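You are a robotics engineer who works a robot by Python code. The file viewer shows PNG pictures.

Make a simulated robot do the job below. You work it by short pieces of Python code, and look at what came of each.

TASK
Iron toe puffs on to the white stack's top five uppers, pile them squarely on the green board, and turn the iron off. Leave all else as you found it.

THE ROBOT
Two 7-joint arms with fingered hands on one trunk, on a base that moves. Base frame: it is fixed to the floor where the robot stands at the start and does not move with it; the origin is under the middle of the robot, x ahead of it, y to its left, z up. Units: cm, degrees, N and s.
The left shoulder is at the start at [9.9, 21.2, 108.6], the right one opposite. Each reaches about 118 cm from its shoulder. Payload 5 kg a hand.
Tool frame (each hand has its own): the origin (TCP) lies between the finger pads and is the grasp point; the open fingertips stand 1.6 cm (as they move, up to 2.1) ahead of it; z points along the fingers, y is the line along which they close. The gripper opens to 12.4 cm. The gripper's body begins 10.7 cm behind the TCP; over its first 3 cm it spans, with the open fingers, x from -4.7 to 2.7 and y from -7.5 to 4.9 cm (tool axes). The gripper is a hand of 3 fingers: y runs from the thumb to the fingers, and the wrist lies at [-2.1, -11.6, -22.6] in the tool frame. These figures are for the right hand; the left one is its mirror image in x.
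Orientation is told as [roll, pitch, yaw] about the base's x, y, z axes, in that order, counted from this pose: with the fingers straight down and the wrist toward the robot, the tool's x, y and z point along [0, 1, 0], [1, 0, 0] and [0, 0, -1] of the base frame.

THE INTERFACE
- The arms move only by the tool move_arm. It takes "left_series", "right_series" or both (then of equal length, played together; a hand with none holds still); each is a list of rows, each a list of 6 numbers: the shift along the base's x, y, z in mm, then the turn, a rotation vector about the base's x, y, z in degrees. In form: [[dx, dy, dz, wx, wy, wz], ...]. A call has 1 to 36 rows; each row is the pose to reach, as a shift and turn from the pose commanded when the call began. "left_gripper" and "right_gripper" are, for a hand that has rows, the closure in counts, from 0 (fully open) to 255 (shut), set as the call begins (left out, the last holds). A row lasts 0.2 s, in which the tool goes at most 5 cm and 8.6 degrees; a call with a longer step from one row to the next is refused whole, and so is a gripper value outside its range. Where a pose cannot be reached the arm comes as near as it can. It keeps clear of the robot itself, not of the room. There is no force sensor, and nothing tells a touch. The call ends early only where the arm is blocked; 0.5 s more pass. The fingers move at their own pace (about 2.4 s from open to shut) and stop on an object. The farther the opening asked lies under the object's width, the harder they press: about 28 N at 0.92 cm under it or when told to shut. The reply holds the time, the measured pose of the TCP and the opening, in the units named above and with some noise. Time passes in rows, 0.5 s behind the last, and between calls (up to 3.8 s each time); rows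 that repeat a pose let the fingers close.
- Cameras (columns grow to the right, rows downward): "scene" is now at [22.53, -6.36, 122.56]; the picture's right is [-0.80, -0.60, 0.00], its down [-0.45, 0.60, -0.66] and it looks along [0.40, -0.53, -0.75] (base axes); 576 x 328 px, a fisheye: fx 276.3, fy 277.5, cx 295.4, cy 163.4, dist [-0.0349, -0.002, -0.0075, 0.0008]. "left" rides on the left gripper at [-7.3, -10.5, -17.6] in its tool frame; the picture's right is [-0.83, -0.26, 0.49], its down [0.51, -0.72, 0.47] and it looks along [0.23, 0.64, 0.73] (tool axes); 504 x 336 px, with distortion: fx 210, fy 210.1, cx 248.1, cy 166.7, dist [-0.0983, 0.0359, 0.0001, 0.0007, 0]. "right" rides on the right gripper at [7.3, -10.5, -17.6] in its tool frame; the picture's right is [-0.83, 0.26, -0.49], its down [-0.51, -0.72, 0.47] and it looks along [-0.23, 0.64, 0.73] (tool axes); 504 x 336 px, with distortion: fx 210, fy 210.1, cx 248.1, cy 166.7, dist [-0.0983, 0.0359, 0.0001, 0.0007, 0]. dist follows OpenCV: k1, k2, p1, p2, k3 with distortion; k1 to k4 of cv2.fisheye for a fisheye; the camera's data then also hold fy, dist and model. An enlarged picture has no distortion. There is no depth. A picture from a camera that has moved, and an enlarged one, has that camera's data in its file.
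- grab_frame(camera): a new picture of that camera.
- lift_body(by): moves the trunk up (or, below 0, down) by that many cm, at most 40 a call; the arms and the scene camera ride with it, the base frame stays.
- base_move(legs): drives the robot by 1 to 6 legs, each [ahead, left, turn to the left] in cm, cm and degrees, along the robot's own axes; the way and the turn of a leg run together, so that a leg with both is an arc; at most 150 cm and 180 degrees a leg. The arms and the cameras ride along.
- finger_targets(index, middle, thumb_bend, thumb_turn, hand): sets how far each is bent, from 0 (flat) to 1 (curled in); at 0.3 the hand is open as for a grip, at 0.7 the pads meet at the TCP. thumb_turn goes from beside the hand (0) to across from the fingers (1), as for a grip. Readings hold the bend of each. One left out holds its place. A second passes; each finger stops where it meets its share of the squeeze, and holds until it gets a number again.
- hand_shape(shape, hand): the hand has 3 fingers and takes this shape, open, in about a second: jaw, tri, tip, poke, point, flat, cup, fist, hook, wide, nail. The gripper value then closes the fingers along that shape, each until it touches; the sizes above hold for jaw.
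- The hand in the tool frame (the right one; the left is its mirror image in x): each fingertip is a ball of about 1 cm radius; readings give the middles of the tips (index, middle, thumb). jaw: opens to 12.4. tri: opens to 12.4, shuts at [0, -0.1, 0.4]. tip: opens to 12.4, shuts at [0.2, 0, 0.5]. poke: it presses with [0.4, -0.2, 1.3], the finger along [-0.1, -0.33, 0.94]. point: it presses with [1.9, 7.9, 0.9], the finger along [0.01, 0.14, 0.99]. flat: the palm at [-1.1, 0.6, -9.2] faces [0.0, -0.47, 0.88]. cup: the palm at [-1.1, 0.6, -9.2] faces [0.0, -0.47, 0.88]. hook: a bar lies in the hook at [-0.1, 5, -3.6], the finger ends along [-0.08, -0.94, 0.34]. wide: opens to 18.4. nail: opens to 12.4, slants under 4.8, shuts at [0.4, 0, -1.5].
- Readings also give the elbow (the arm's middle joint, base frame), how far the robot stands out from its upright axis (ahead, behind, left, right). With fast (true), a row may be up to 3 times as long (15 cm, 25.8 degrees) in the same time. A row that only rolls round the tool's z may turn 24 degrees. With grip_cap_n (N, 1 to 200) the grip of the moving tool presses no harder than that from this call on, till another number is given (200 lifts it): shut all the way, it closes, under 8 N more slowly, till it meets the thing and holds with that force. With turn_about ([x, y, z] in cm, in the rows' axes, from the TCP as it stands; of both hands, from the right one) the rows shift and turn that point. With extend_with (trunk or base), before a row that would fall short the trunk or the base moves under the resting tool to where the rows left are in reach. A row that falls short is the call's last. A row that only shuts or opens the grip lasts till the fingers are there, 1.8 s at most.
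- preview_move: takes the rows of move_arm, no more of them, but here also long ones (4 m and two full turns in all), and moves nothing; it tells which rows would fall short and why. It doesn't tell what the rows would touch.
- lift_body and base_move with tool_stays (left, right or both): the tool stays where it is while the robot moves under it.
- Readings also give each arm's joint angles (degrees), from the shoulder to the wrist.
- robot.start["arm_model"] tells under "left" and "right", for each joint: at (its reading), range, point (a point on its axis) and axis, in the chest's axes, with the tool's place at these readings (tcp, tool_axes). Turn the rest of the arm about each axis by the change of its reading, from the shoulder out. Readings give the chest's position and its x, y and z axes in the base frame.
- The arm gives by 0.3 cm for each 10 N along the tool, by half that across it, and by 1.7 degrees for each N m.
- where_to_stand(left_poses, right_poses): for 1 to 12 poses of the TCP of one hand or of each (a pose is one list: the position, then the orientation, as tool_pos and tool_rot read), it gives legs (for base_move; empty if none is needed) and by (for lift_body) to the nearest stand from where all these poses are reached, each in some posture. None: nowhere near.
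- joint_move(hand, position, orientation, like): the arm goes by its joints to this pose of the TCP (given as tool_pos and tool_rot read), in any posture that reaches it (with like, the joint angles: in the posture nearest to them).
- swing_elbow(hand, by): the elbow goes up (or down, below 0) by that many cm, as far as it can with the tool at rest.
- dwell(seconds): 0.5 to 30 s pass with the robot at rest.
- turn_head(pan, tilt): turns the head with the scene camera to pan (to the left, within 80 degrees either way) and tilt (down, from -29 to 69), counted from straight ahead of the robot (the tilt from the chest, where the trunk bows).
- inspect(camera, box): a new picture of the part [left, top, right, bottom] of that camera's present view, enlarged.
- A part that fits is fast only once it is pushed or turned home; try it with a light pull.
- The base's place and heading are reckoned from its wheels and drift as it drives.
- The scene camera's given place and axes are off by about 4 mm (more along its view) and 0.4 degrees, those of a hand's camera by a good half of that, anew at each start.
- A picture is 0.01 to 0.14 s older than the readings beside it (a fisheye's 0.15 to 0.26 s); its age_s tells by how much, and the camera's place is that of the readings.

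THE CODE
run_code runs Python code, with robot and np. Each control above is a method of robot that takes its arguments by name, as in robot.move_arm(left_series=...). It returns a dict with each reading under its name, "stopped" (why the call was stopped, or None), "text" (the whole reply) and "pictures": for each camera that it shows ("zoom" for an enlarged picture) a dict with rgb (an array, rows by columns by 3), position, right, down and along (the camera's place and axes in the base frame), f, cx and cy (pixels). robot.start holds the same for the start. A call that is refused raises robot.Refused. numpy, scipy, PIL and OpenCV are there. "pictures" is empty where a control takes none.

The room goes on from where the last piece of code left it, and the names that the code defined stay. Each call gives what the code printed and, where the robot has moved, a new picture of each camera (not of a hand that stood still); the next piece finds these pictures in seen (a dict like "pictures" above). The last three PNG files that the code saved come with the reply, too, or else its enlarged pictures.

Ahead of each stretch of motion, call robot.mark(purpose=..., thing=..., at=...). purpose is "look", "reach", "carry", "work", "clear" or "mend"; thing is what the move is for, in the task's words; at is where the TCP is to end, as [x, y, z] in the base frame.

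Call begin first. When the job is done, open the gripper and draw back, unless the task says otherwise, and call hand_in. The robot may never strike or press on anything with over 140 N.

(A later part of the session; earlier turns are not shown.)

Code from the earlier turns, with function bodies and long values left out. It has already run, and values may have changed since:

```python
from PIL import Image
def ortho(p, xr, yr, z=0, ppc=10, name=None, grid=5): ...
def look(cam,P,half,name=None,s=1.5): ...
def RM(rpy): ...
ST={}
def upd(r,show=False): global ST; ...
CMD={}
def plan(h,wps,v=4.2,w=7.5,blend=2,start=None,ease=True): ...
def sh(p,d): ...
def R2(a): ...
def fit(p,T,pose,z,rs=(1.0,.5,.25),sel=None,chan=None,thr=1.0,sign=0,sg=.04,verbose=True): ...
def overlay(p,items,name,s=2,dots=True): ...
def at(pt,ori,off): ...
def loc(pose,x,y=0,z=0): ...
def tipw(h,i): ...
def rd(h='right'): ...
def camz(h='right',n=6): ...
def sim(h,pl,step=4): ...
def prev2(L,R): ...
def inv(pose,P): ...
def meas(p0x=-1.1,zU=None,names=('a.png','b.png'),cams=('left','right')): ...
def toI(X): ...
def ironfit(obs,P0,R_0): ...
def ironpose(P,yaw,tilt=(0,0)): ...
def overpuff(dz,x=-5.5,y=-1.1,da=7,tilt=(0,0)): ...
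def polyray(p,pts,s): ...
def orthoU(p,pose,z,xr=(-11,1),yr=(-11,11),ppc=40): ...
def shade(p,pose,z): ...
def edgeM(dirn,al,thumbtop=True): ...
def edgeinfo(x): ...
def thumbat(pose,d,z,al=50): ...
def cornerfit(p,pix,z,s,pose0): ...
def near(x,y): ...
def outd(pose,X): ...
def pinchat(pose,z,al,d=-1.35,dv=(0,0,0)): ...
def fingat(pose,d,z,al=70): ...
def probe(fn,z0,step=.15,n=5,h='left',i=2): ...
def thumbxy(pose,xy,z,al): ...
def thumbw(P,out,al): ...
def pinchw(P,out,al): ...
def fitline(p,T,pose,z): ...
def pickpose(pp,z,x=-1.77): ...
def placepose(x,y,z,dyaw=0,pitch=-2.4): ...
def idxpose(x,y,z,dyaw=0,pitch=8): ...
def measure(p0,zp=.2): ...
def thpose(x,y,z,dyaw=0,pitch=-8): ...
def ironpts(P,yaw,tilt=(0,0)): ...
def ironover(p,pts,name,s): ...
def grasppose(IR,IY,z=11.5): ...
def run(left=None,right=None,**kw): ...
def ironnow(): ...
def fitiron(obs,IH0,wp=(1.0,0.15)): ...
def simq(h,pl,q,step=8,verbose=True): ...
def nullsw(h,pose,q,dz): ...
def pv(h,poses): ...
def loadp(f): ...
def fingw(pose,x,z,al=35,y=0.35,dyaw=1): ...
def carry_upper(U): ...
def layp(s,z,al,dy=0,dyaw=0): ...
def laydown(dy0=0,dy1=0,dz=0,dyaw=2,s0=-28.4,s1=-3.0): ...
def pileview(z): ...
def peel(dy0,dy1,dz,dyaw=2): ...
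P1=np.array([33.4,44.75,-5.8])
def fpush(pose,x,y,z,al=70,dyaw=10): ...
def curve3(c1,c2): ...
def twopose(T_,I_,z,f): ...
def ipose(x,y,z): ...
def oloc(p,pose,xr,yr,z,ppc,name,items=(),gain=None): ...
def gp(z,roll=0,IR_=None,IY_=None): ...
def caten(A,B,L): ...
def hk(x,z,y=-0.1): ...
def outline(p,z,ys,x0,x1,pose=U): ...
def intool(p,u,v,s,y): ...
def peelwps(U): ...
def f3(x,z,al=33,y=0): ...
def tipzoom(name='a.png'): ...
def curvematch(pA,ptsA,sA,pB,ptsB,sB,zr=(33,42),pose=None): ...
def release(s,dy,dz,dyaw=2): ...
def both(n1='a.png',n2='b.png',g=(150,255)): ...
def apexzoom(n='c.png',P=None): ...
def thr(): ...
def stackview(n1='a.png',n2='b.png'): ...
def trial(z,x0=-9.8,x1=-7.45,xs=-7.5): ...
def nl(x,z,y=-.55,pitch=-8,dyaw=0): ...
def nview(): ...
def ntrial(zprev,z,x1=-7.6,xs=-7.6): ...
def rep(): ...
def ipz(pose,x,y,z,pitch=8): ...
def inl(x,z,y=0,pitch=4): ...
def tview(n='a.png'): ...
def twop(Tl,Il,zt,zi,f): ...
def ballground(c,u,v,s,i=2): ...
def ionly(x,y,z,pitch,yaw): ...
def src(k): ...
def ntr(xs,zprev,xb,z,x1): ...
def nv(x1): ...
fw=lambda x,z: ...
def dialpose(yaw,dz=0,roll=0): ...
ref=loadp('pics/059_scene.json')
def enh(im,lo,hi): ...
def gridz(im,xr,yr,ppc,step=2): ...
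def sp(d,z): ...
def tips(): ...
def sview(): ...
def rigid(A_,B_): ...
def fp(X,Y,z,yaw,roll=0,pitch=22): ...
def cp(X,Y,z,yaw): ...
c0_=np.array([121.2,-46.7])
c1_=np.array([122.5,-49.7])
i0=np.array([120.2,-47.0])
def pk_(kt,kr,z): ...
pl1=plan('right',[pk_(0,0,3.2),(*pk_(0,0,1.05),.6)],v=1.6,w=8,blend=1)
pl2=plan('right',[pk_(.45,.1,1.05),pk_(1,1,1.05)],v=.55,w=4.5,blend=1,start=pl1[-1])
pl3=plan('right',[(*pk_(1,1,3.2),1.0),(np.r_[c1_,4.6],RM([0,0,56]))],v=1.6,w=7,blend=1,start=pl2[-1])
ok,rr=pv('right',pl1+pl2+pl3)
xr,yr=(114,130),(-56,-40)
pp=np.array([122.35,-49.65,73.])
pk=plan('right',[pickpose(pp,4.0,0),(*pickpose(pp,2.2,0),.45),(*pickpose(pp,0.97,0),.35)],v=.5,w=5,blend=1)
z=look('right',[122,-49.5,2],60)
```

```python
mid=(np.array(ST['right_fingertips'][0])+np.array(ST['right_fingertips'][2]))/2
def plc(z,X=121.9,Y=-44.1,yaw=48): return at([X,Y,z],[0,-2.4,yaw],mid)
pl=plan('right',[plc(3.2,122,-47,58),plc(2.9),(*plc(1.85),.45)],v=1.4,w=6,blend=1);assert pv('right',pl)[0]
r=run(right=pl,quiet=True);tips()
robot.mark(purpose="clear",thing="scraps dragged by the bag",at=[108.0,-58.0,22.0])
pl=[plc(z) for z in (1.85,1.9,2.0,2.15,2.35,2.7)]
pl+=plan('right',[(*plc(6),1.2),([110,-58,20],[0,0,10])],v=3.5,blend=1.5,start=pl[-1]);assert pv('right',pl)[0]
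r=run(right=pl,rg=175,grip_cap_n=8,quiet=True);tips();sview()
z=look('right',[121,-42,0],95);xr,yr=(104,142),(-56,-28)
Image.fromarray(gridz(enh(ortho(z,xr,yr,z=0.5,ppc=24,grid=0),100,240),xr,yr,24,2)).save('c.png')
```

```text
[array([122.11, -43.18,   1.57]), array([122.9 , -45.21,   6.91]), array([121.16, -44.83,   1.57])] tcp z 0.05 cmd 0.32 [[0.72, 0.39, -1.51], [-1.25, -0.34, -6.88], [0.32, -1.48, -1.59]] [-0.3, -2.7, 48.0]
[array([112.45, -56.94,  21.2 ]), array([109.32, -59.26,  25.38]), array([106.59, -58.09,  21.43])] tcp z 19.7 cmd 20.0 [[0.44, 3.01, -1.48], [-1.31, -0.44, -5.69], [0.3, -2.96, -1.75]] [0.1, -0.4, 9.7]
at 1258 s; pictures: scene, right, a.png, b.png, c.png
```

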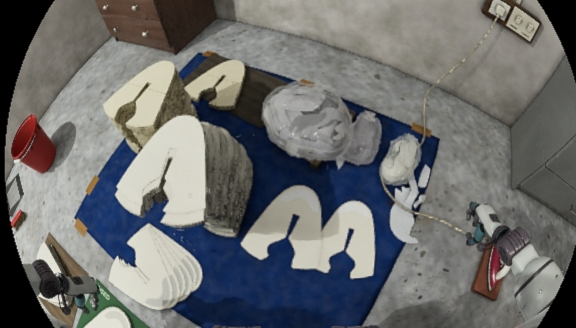

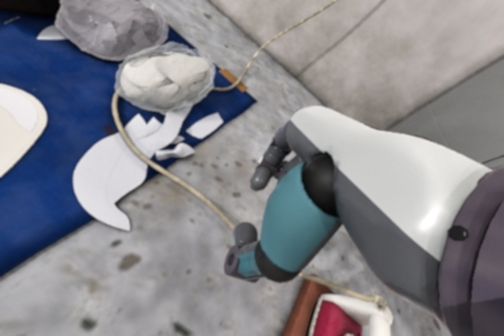

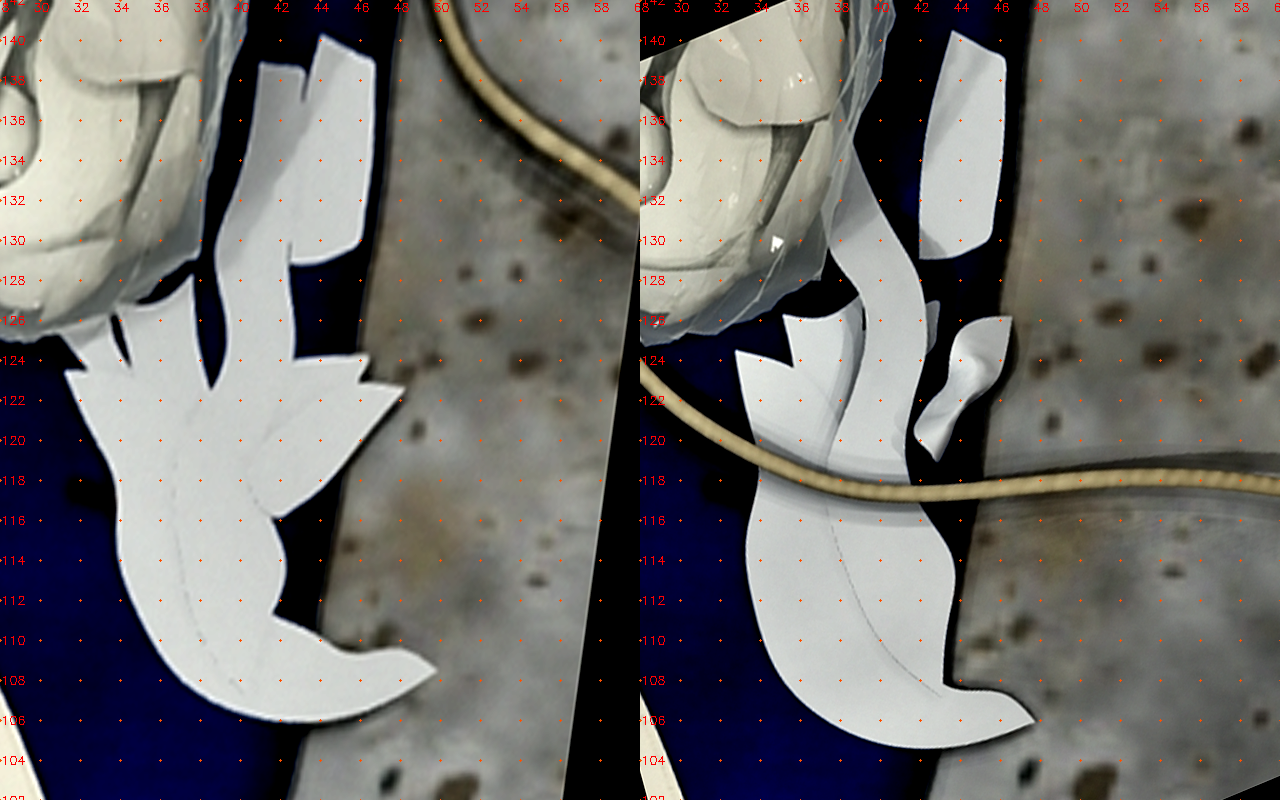

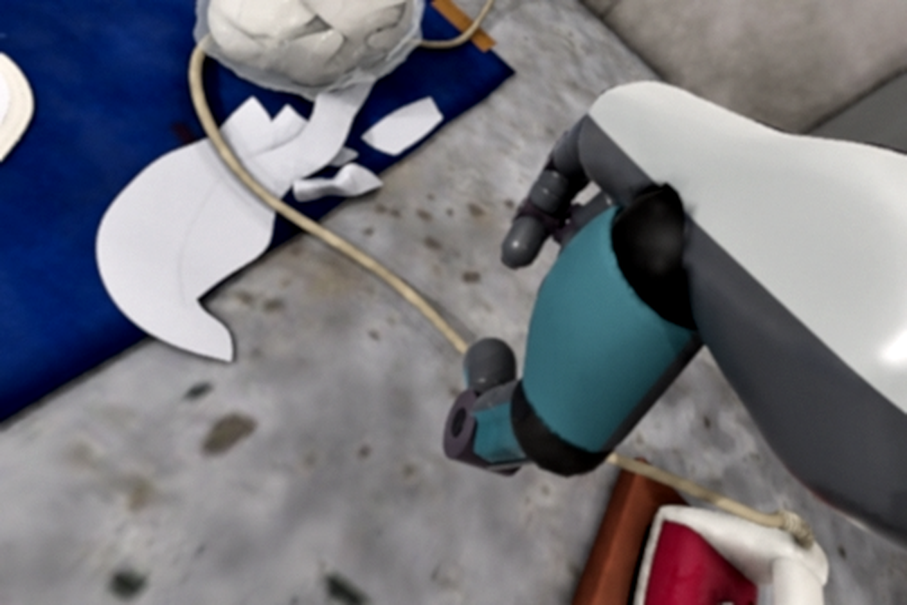

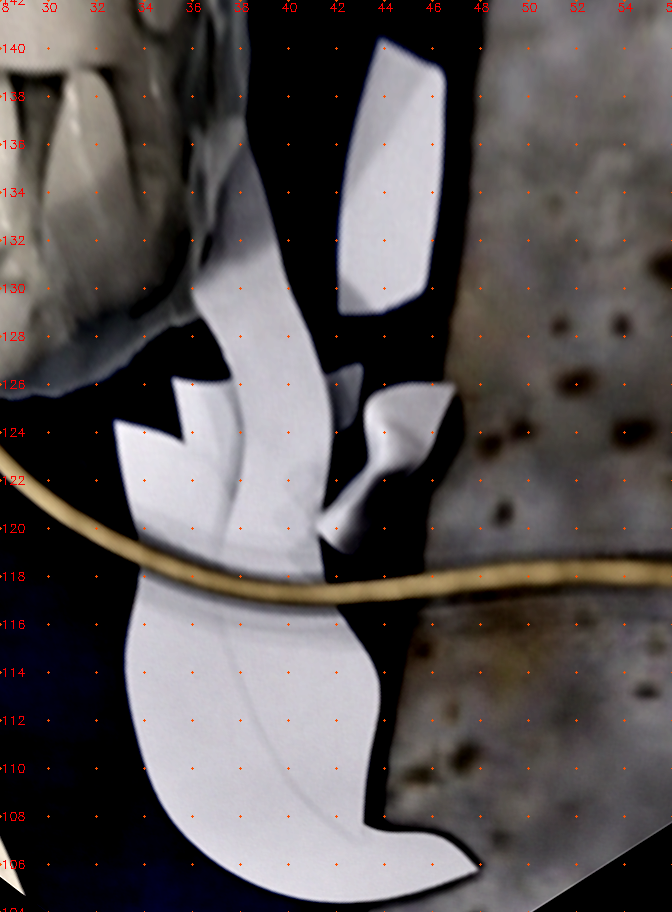

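```python
z1=look('right',[122.7,-44,1],14);s1_=sh(look('scene',[122.7,-44,1],7),[-.5,0,0])
A=np.array(Image.fromarray(enh(z1['rgb'],20,240)).resize((900,600),Image.LANCZOS));B=np.array(Image.fromarray(enh(s1_['rgb'],20,220)).resize((600,600),Image.LANCZOS))
Image.fromarray(np.hstack([A,B])).save('a.png')
now=robot.grab_frame(camera='scene')['pictures']['scene']
Image.fromarray(np.vstack([np.array(Image.fromarray(p_['rgb'].astype(np.uint8)).resize((1152,656),Image.LANCZOS)) for p_ in (ref,now)])).save('b.png')
A=ortho(ref,(110,165),(-45,35),z=4,ppc=9);B=ortho(now,(110,165),(-45,35),z=4,ppc=9)
Image.fromarray(np.vstack([A,B])).save('c.png')
```

```text
at 1258 s; pictures: a.png, b.png, c.png
```

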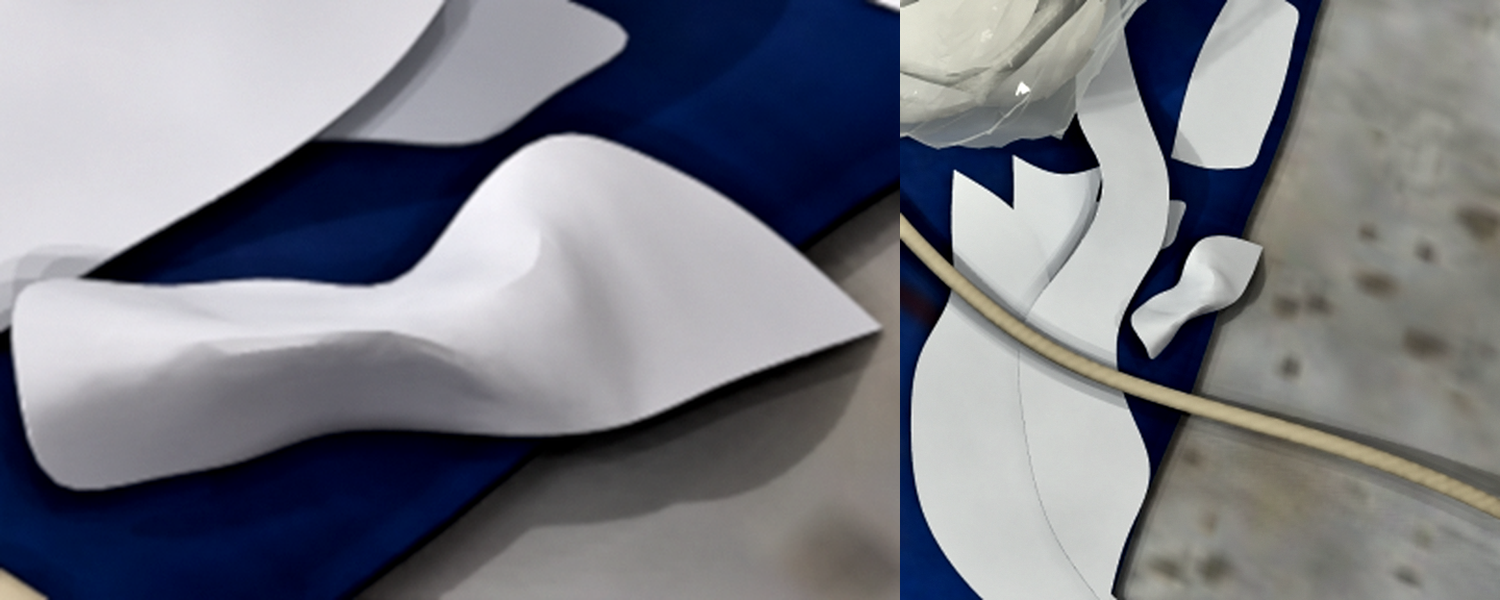

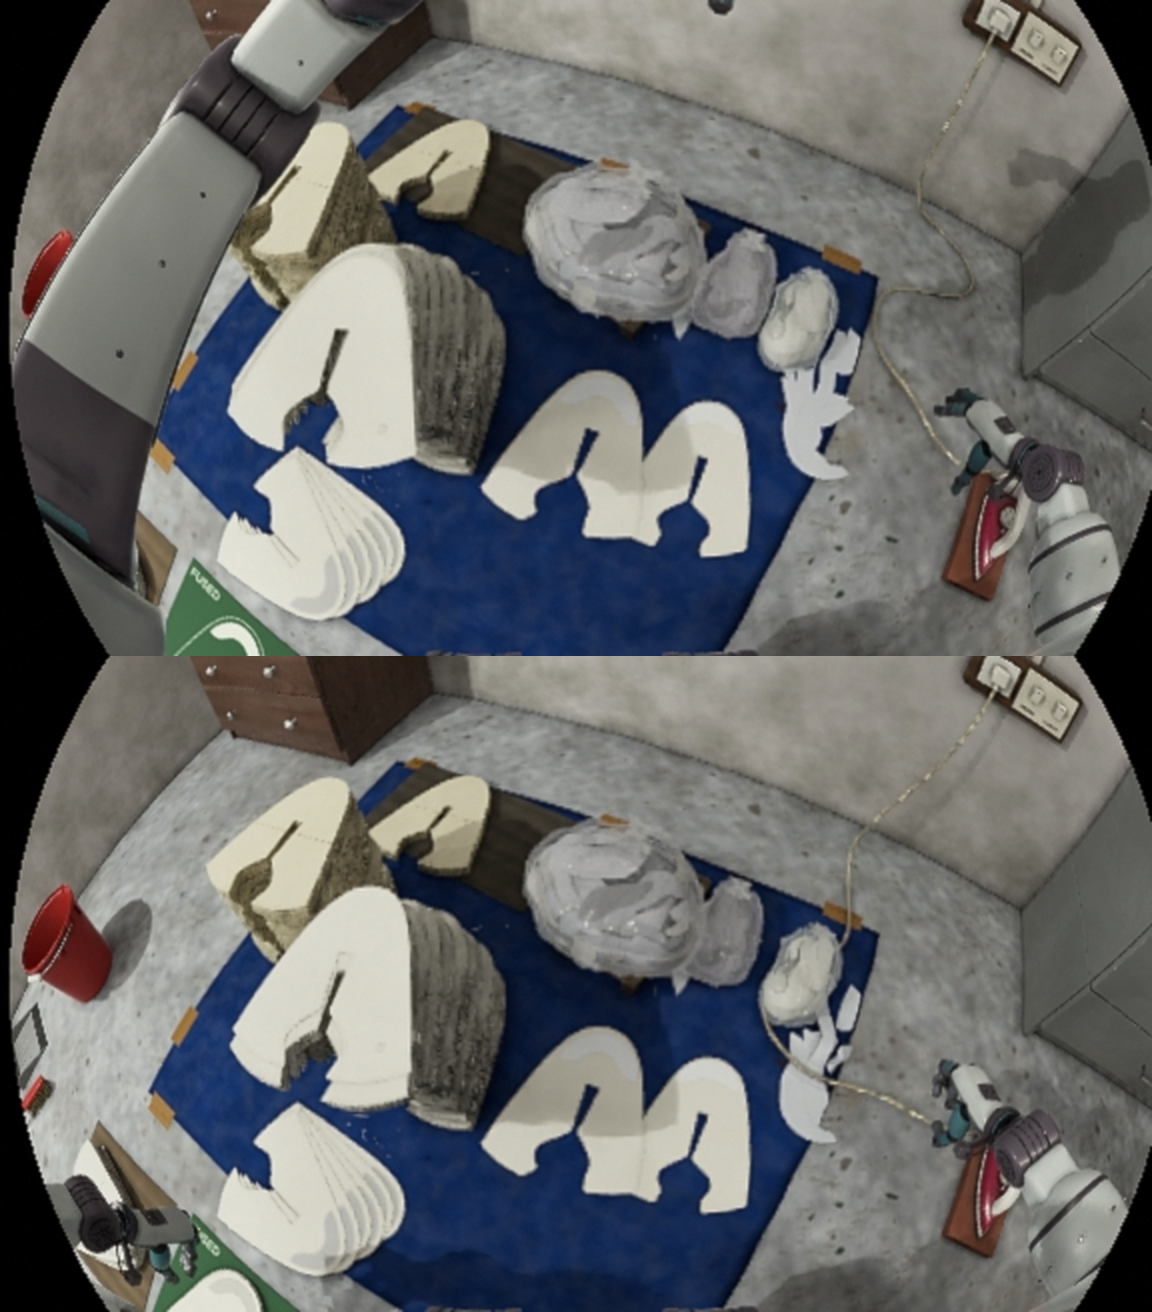

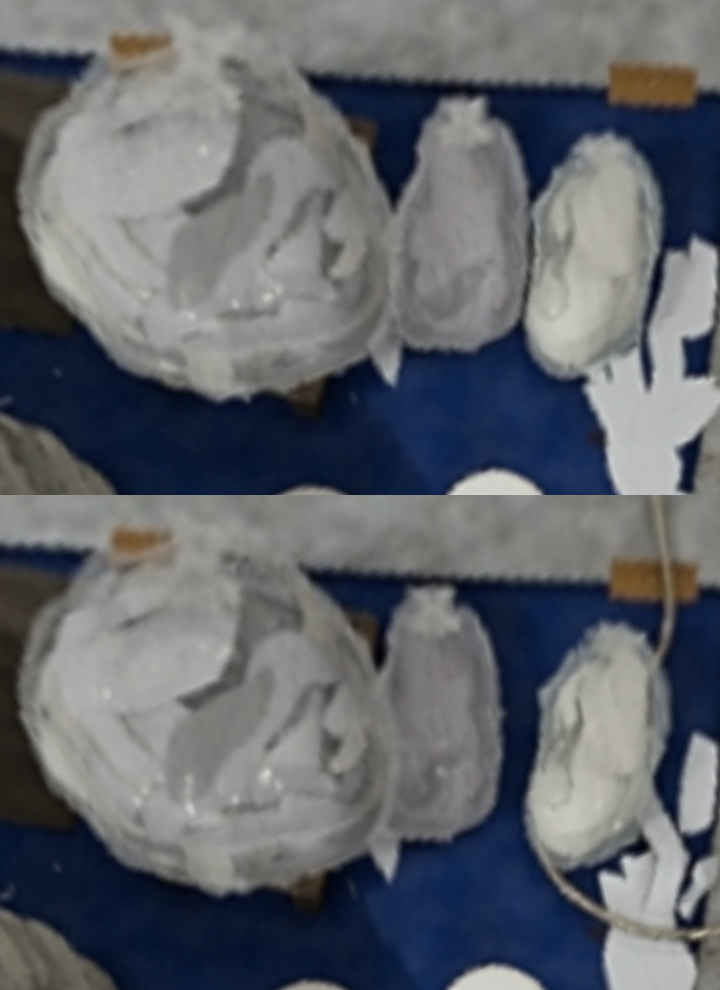

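```python
robot.mark(purpose="clear",thing="hands",at=[78.0,-62.0,42.0])
R=plan('right',[([100,-60,32],[0,0,15]),([78,-62,42],[0,0,20])],v=4,blend=1.5)
P0,M0=CMD['left']
L=plan('left',[(P0+[1,0,10],M0),([38,44,44],[0,30,0])],v=3,blend=1.5)
print(pv('right',R)[0],pv('left',L)[0],len(R),len(L));assert pv('right',R)[0] and pv('left',L)[0]
r=run(left=L,right=R,lg=0,rg=0,quiet=True);print(rd(),rd('left'))
pL=look('left',loc(P1,-16,0,1.3),80,'a.png',1.7)
s=look('scene',[106.5,-87.2,7],16,'b.png',1.2)
now=robot.grab_frame(camera='right')['pictures']['right']
try:
    t=look('right',[55,-80,0.5],90,'c.png',1.6)
except Exception as e: print(e)
```

```text
True True 12 9
tcp [77.64, -61.94, 41.8] cmdz 42.00 rot [0.3, -0.4, 19.6] | idx [ 84.35 -59.57  41.51] th [ 70.75 -64.44  41.5 ] | tips [-0.02, 7.11, 0.34] [-0.05, -7.33, 0.25] w 11.67 tcp [38.21, 43.94, 44.05] cmdz 44.00 rot [0.0, 29.6, 0.0] | idx [44.14 43.04 40.24] th [31.78 43.95 47.46] | tips [-0.9, 7.04, 0.38] [0.01, -7.28, 0.21] w 12.01
350 is not a number from 0 to 336
at 1262 s; pictures: scene, right, left, a.png, b.png
```

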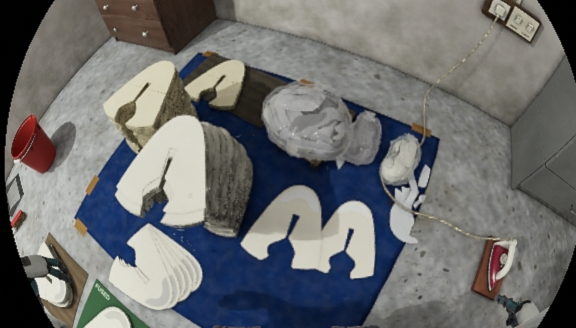

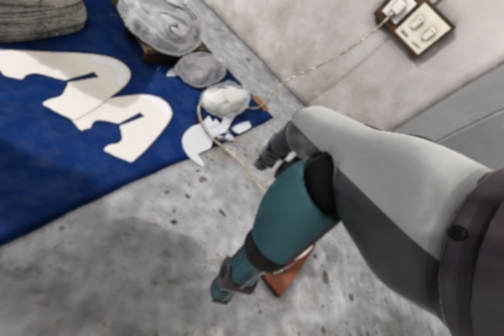

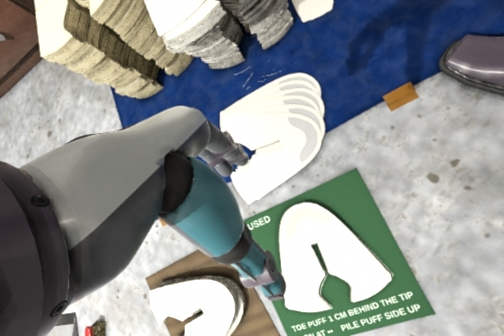

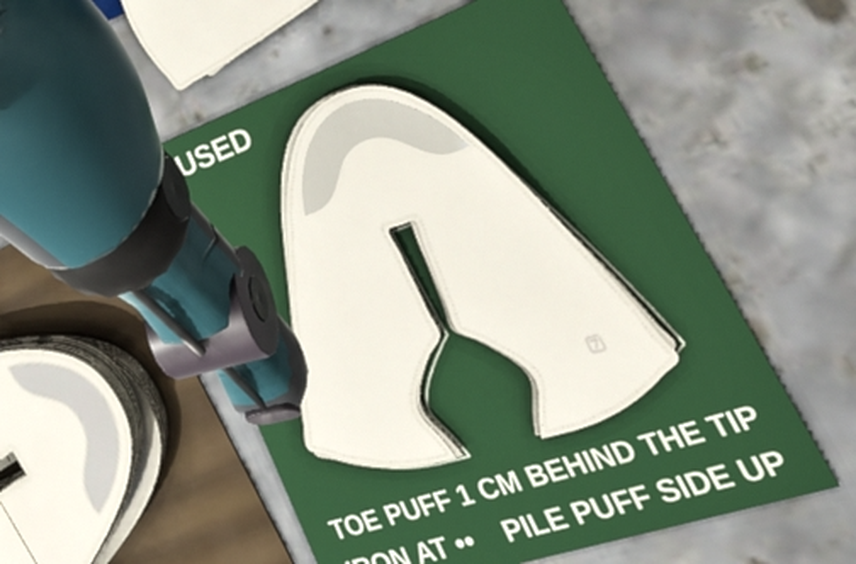

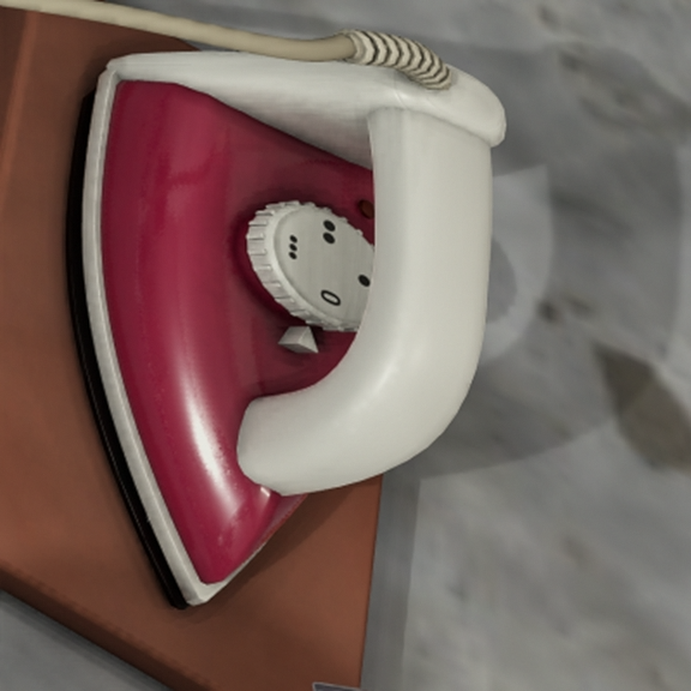

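Request:
hand_in()

```text
Handed in.
```

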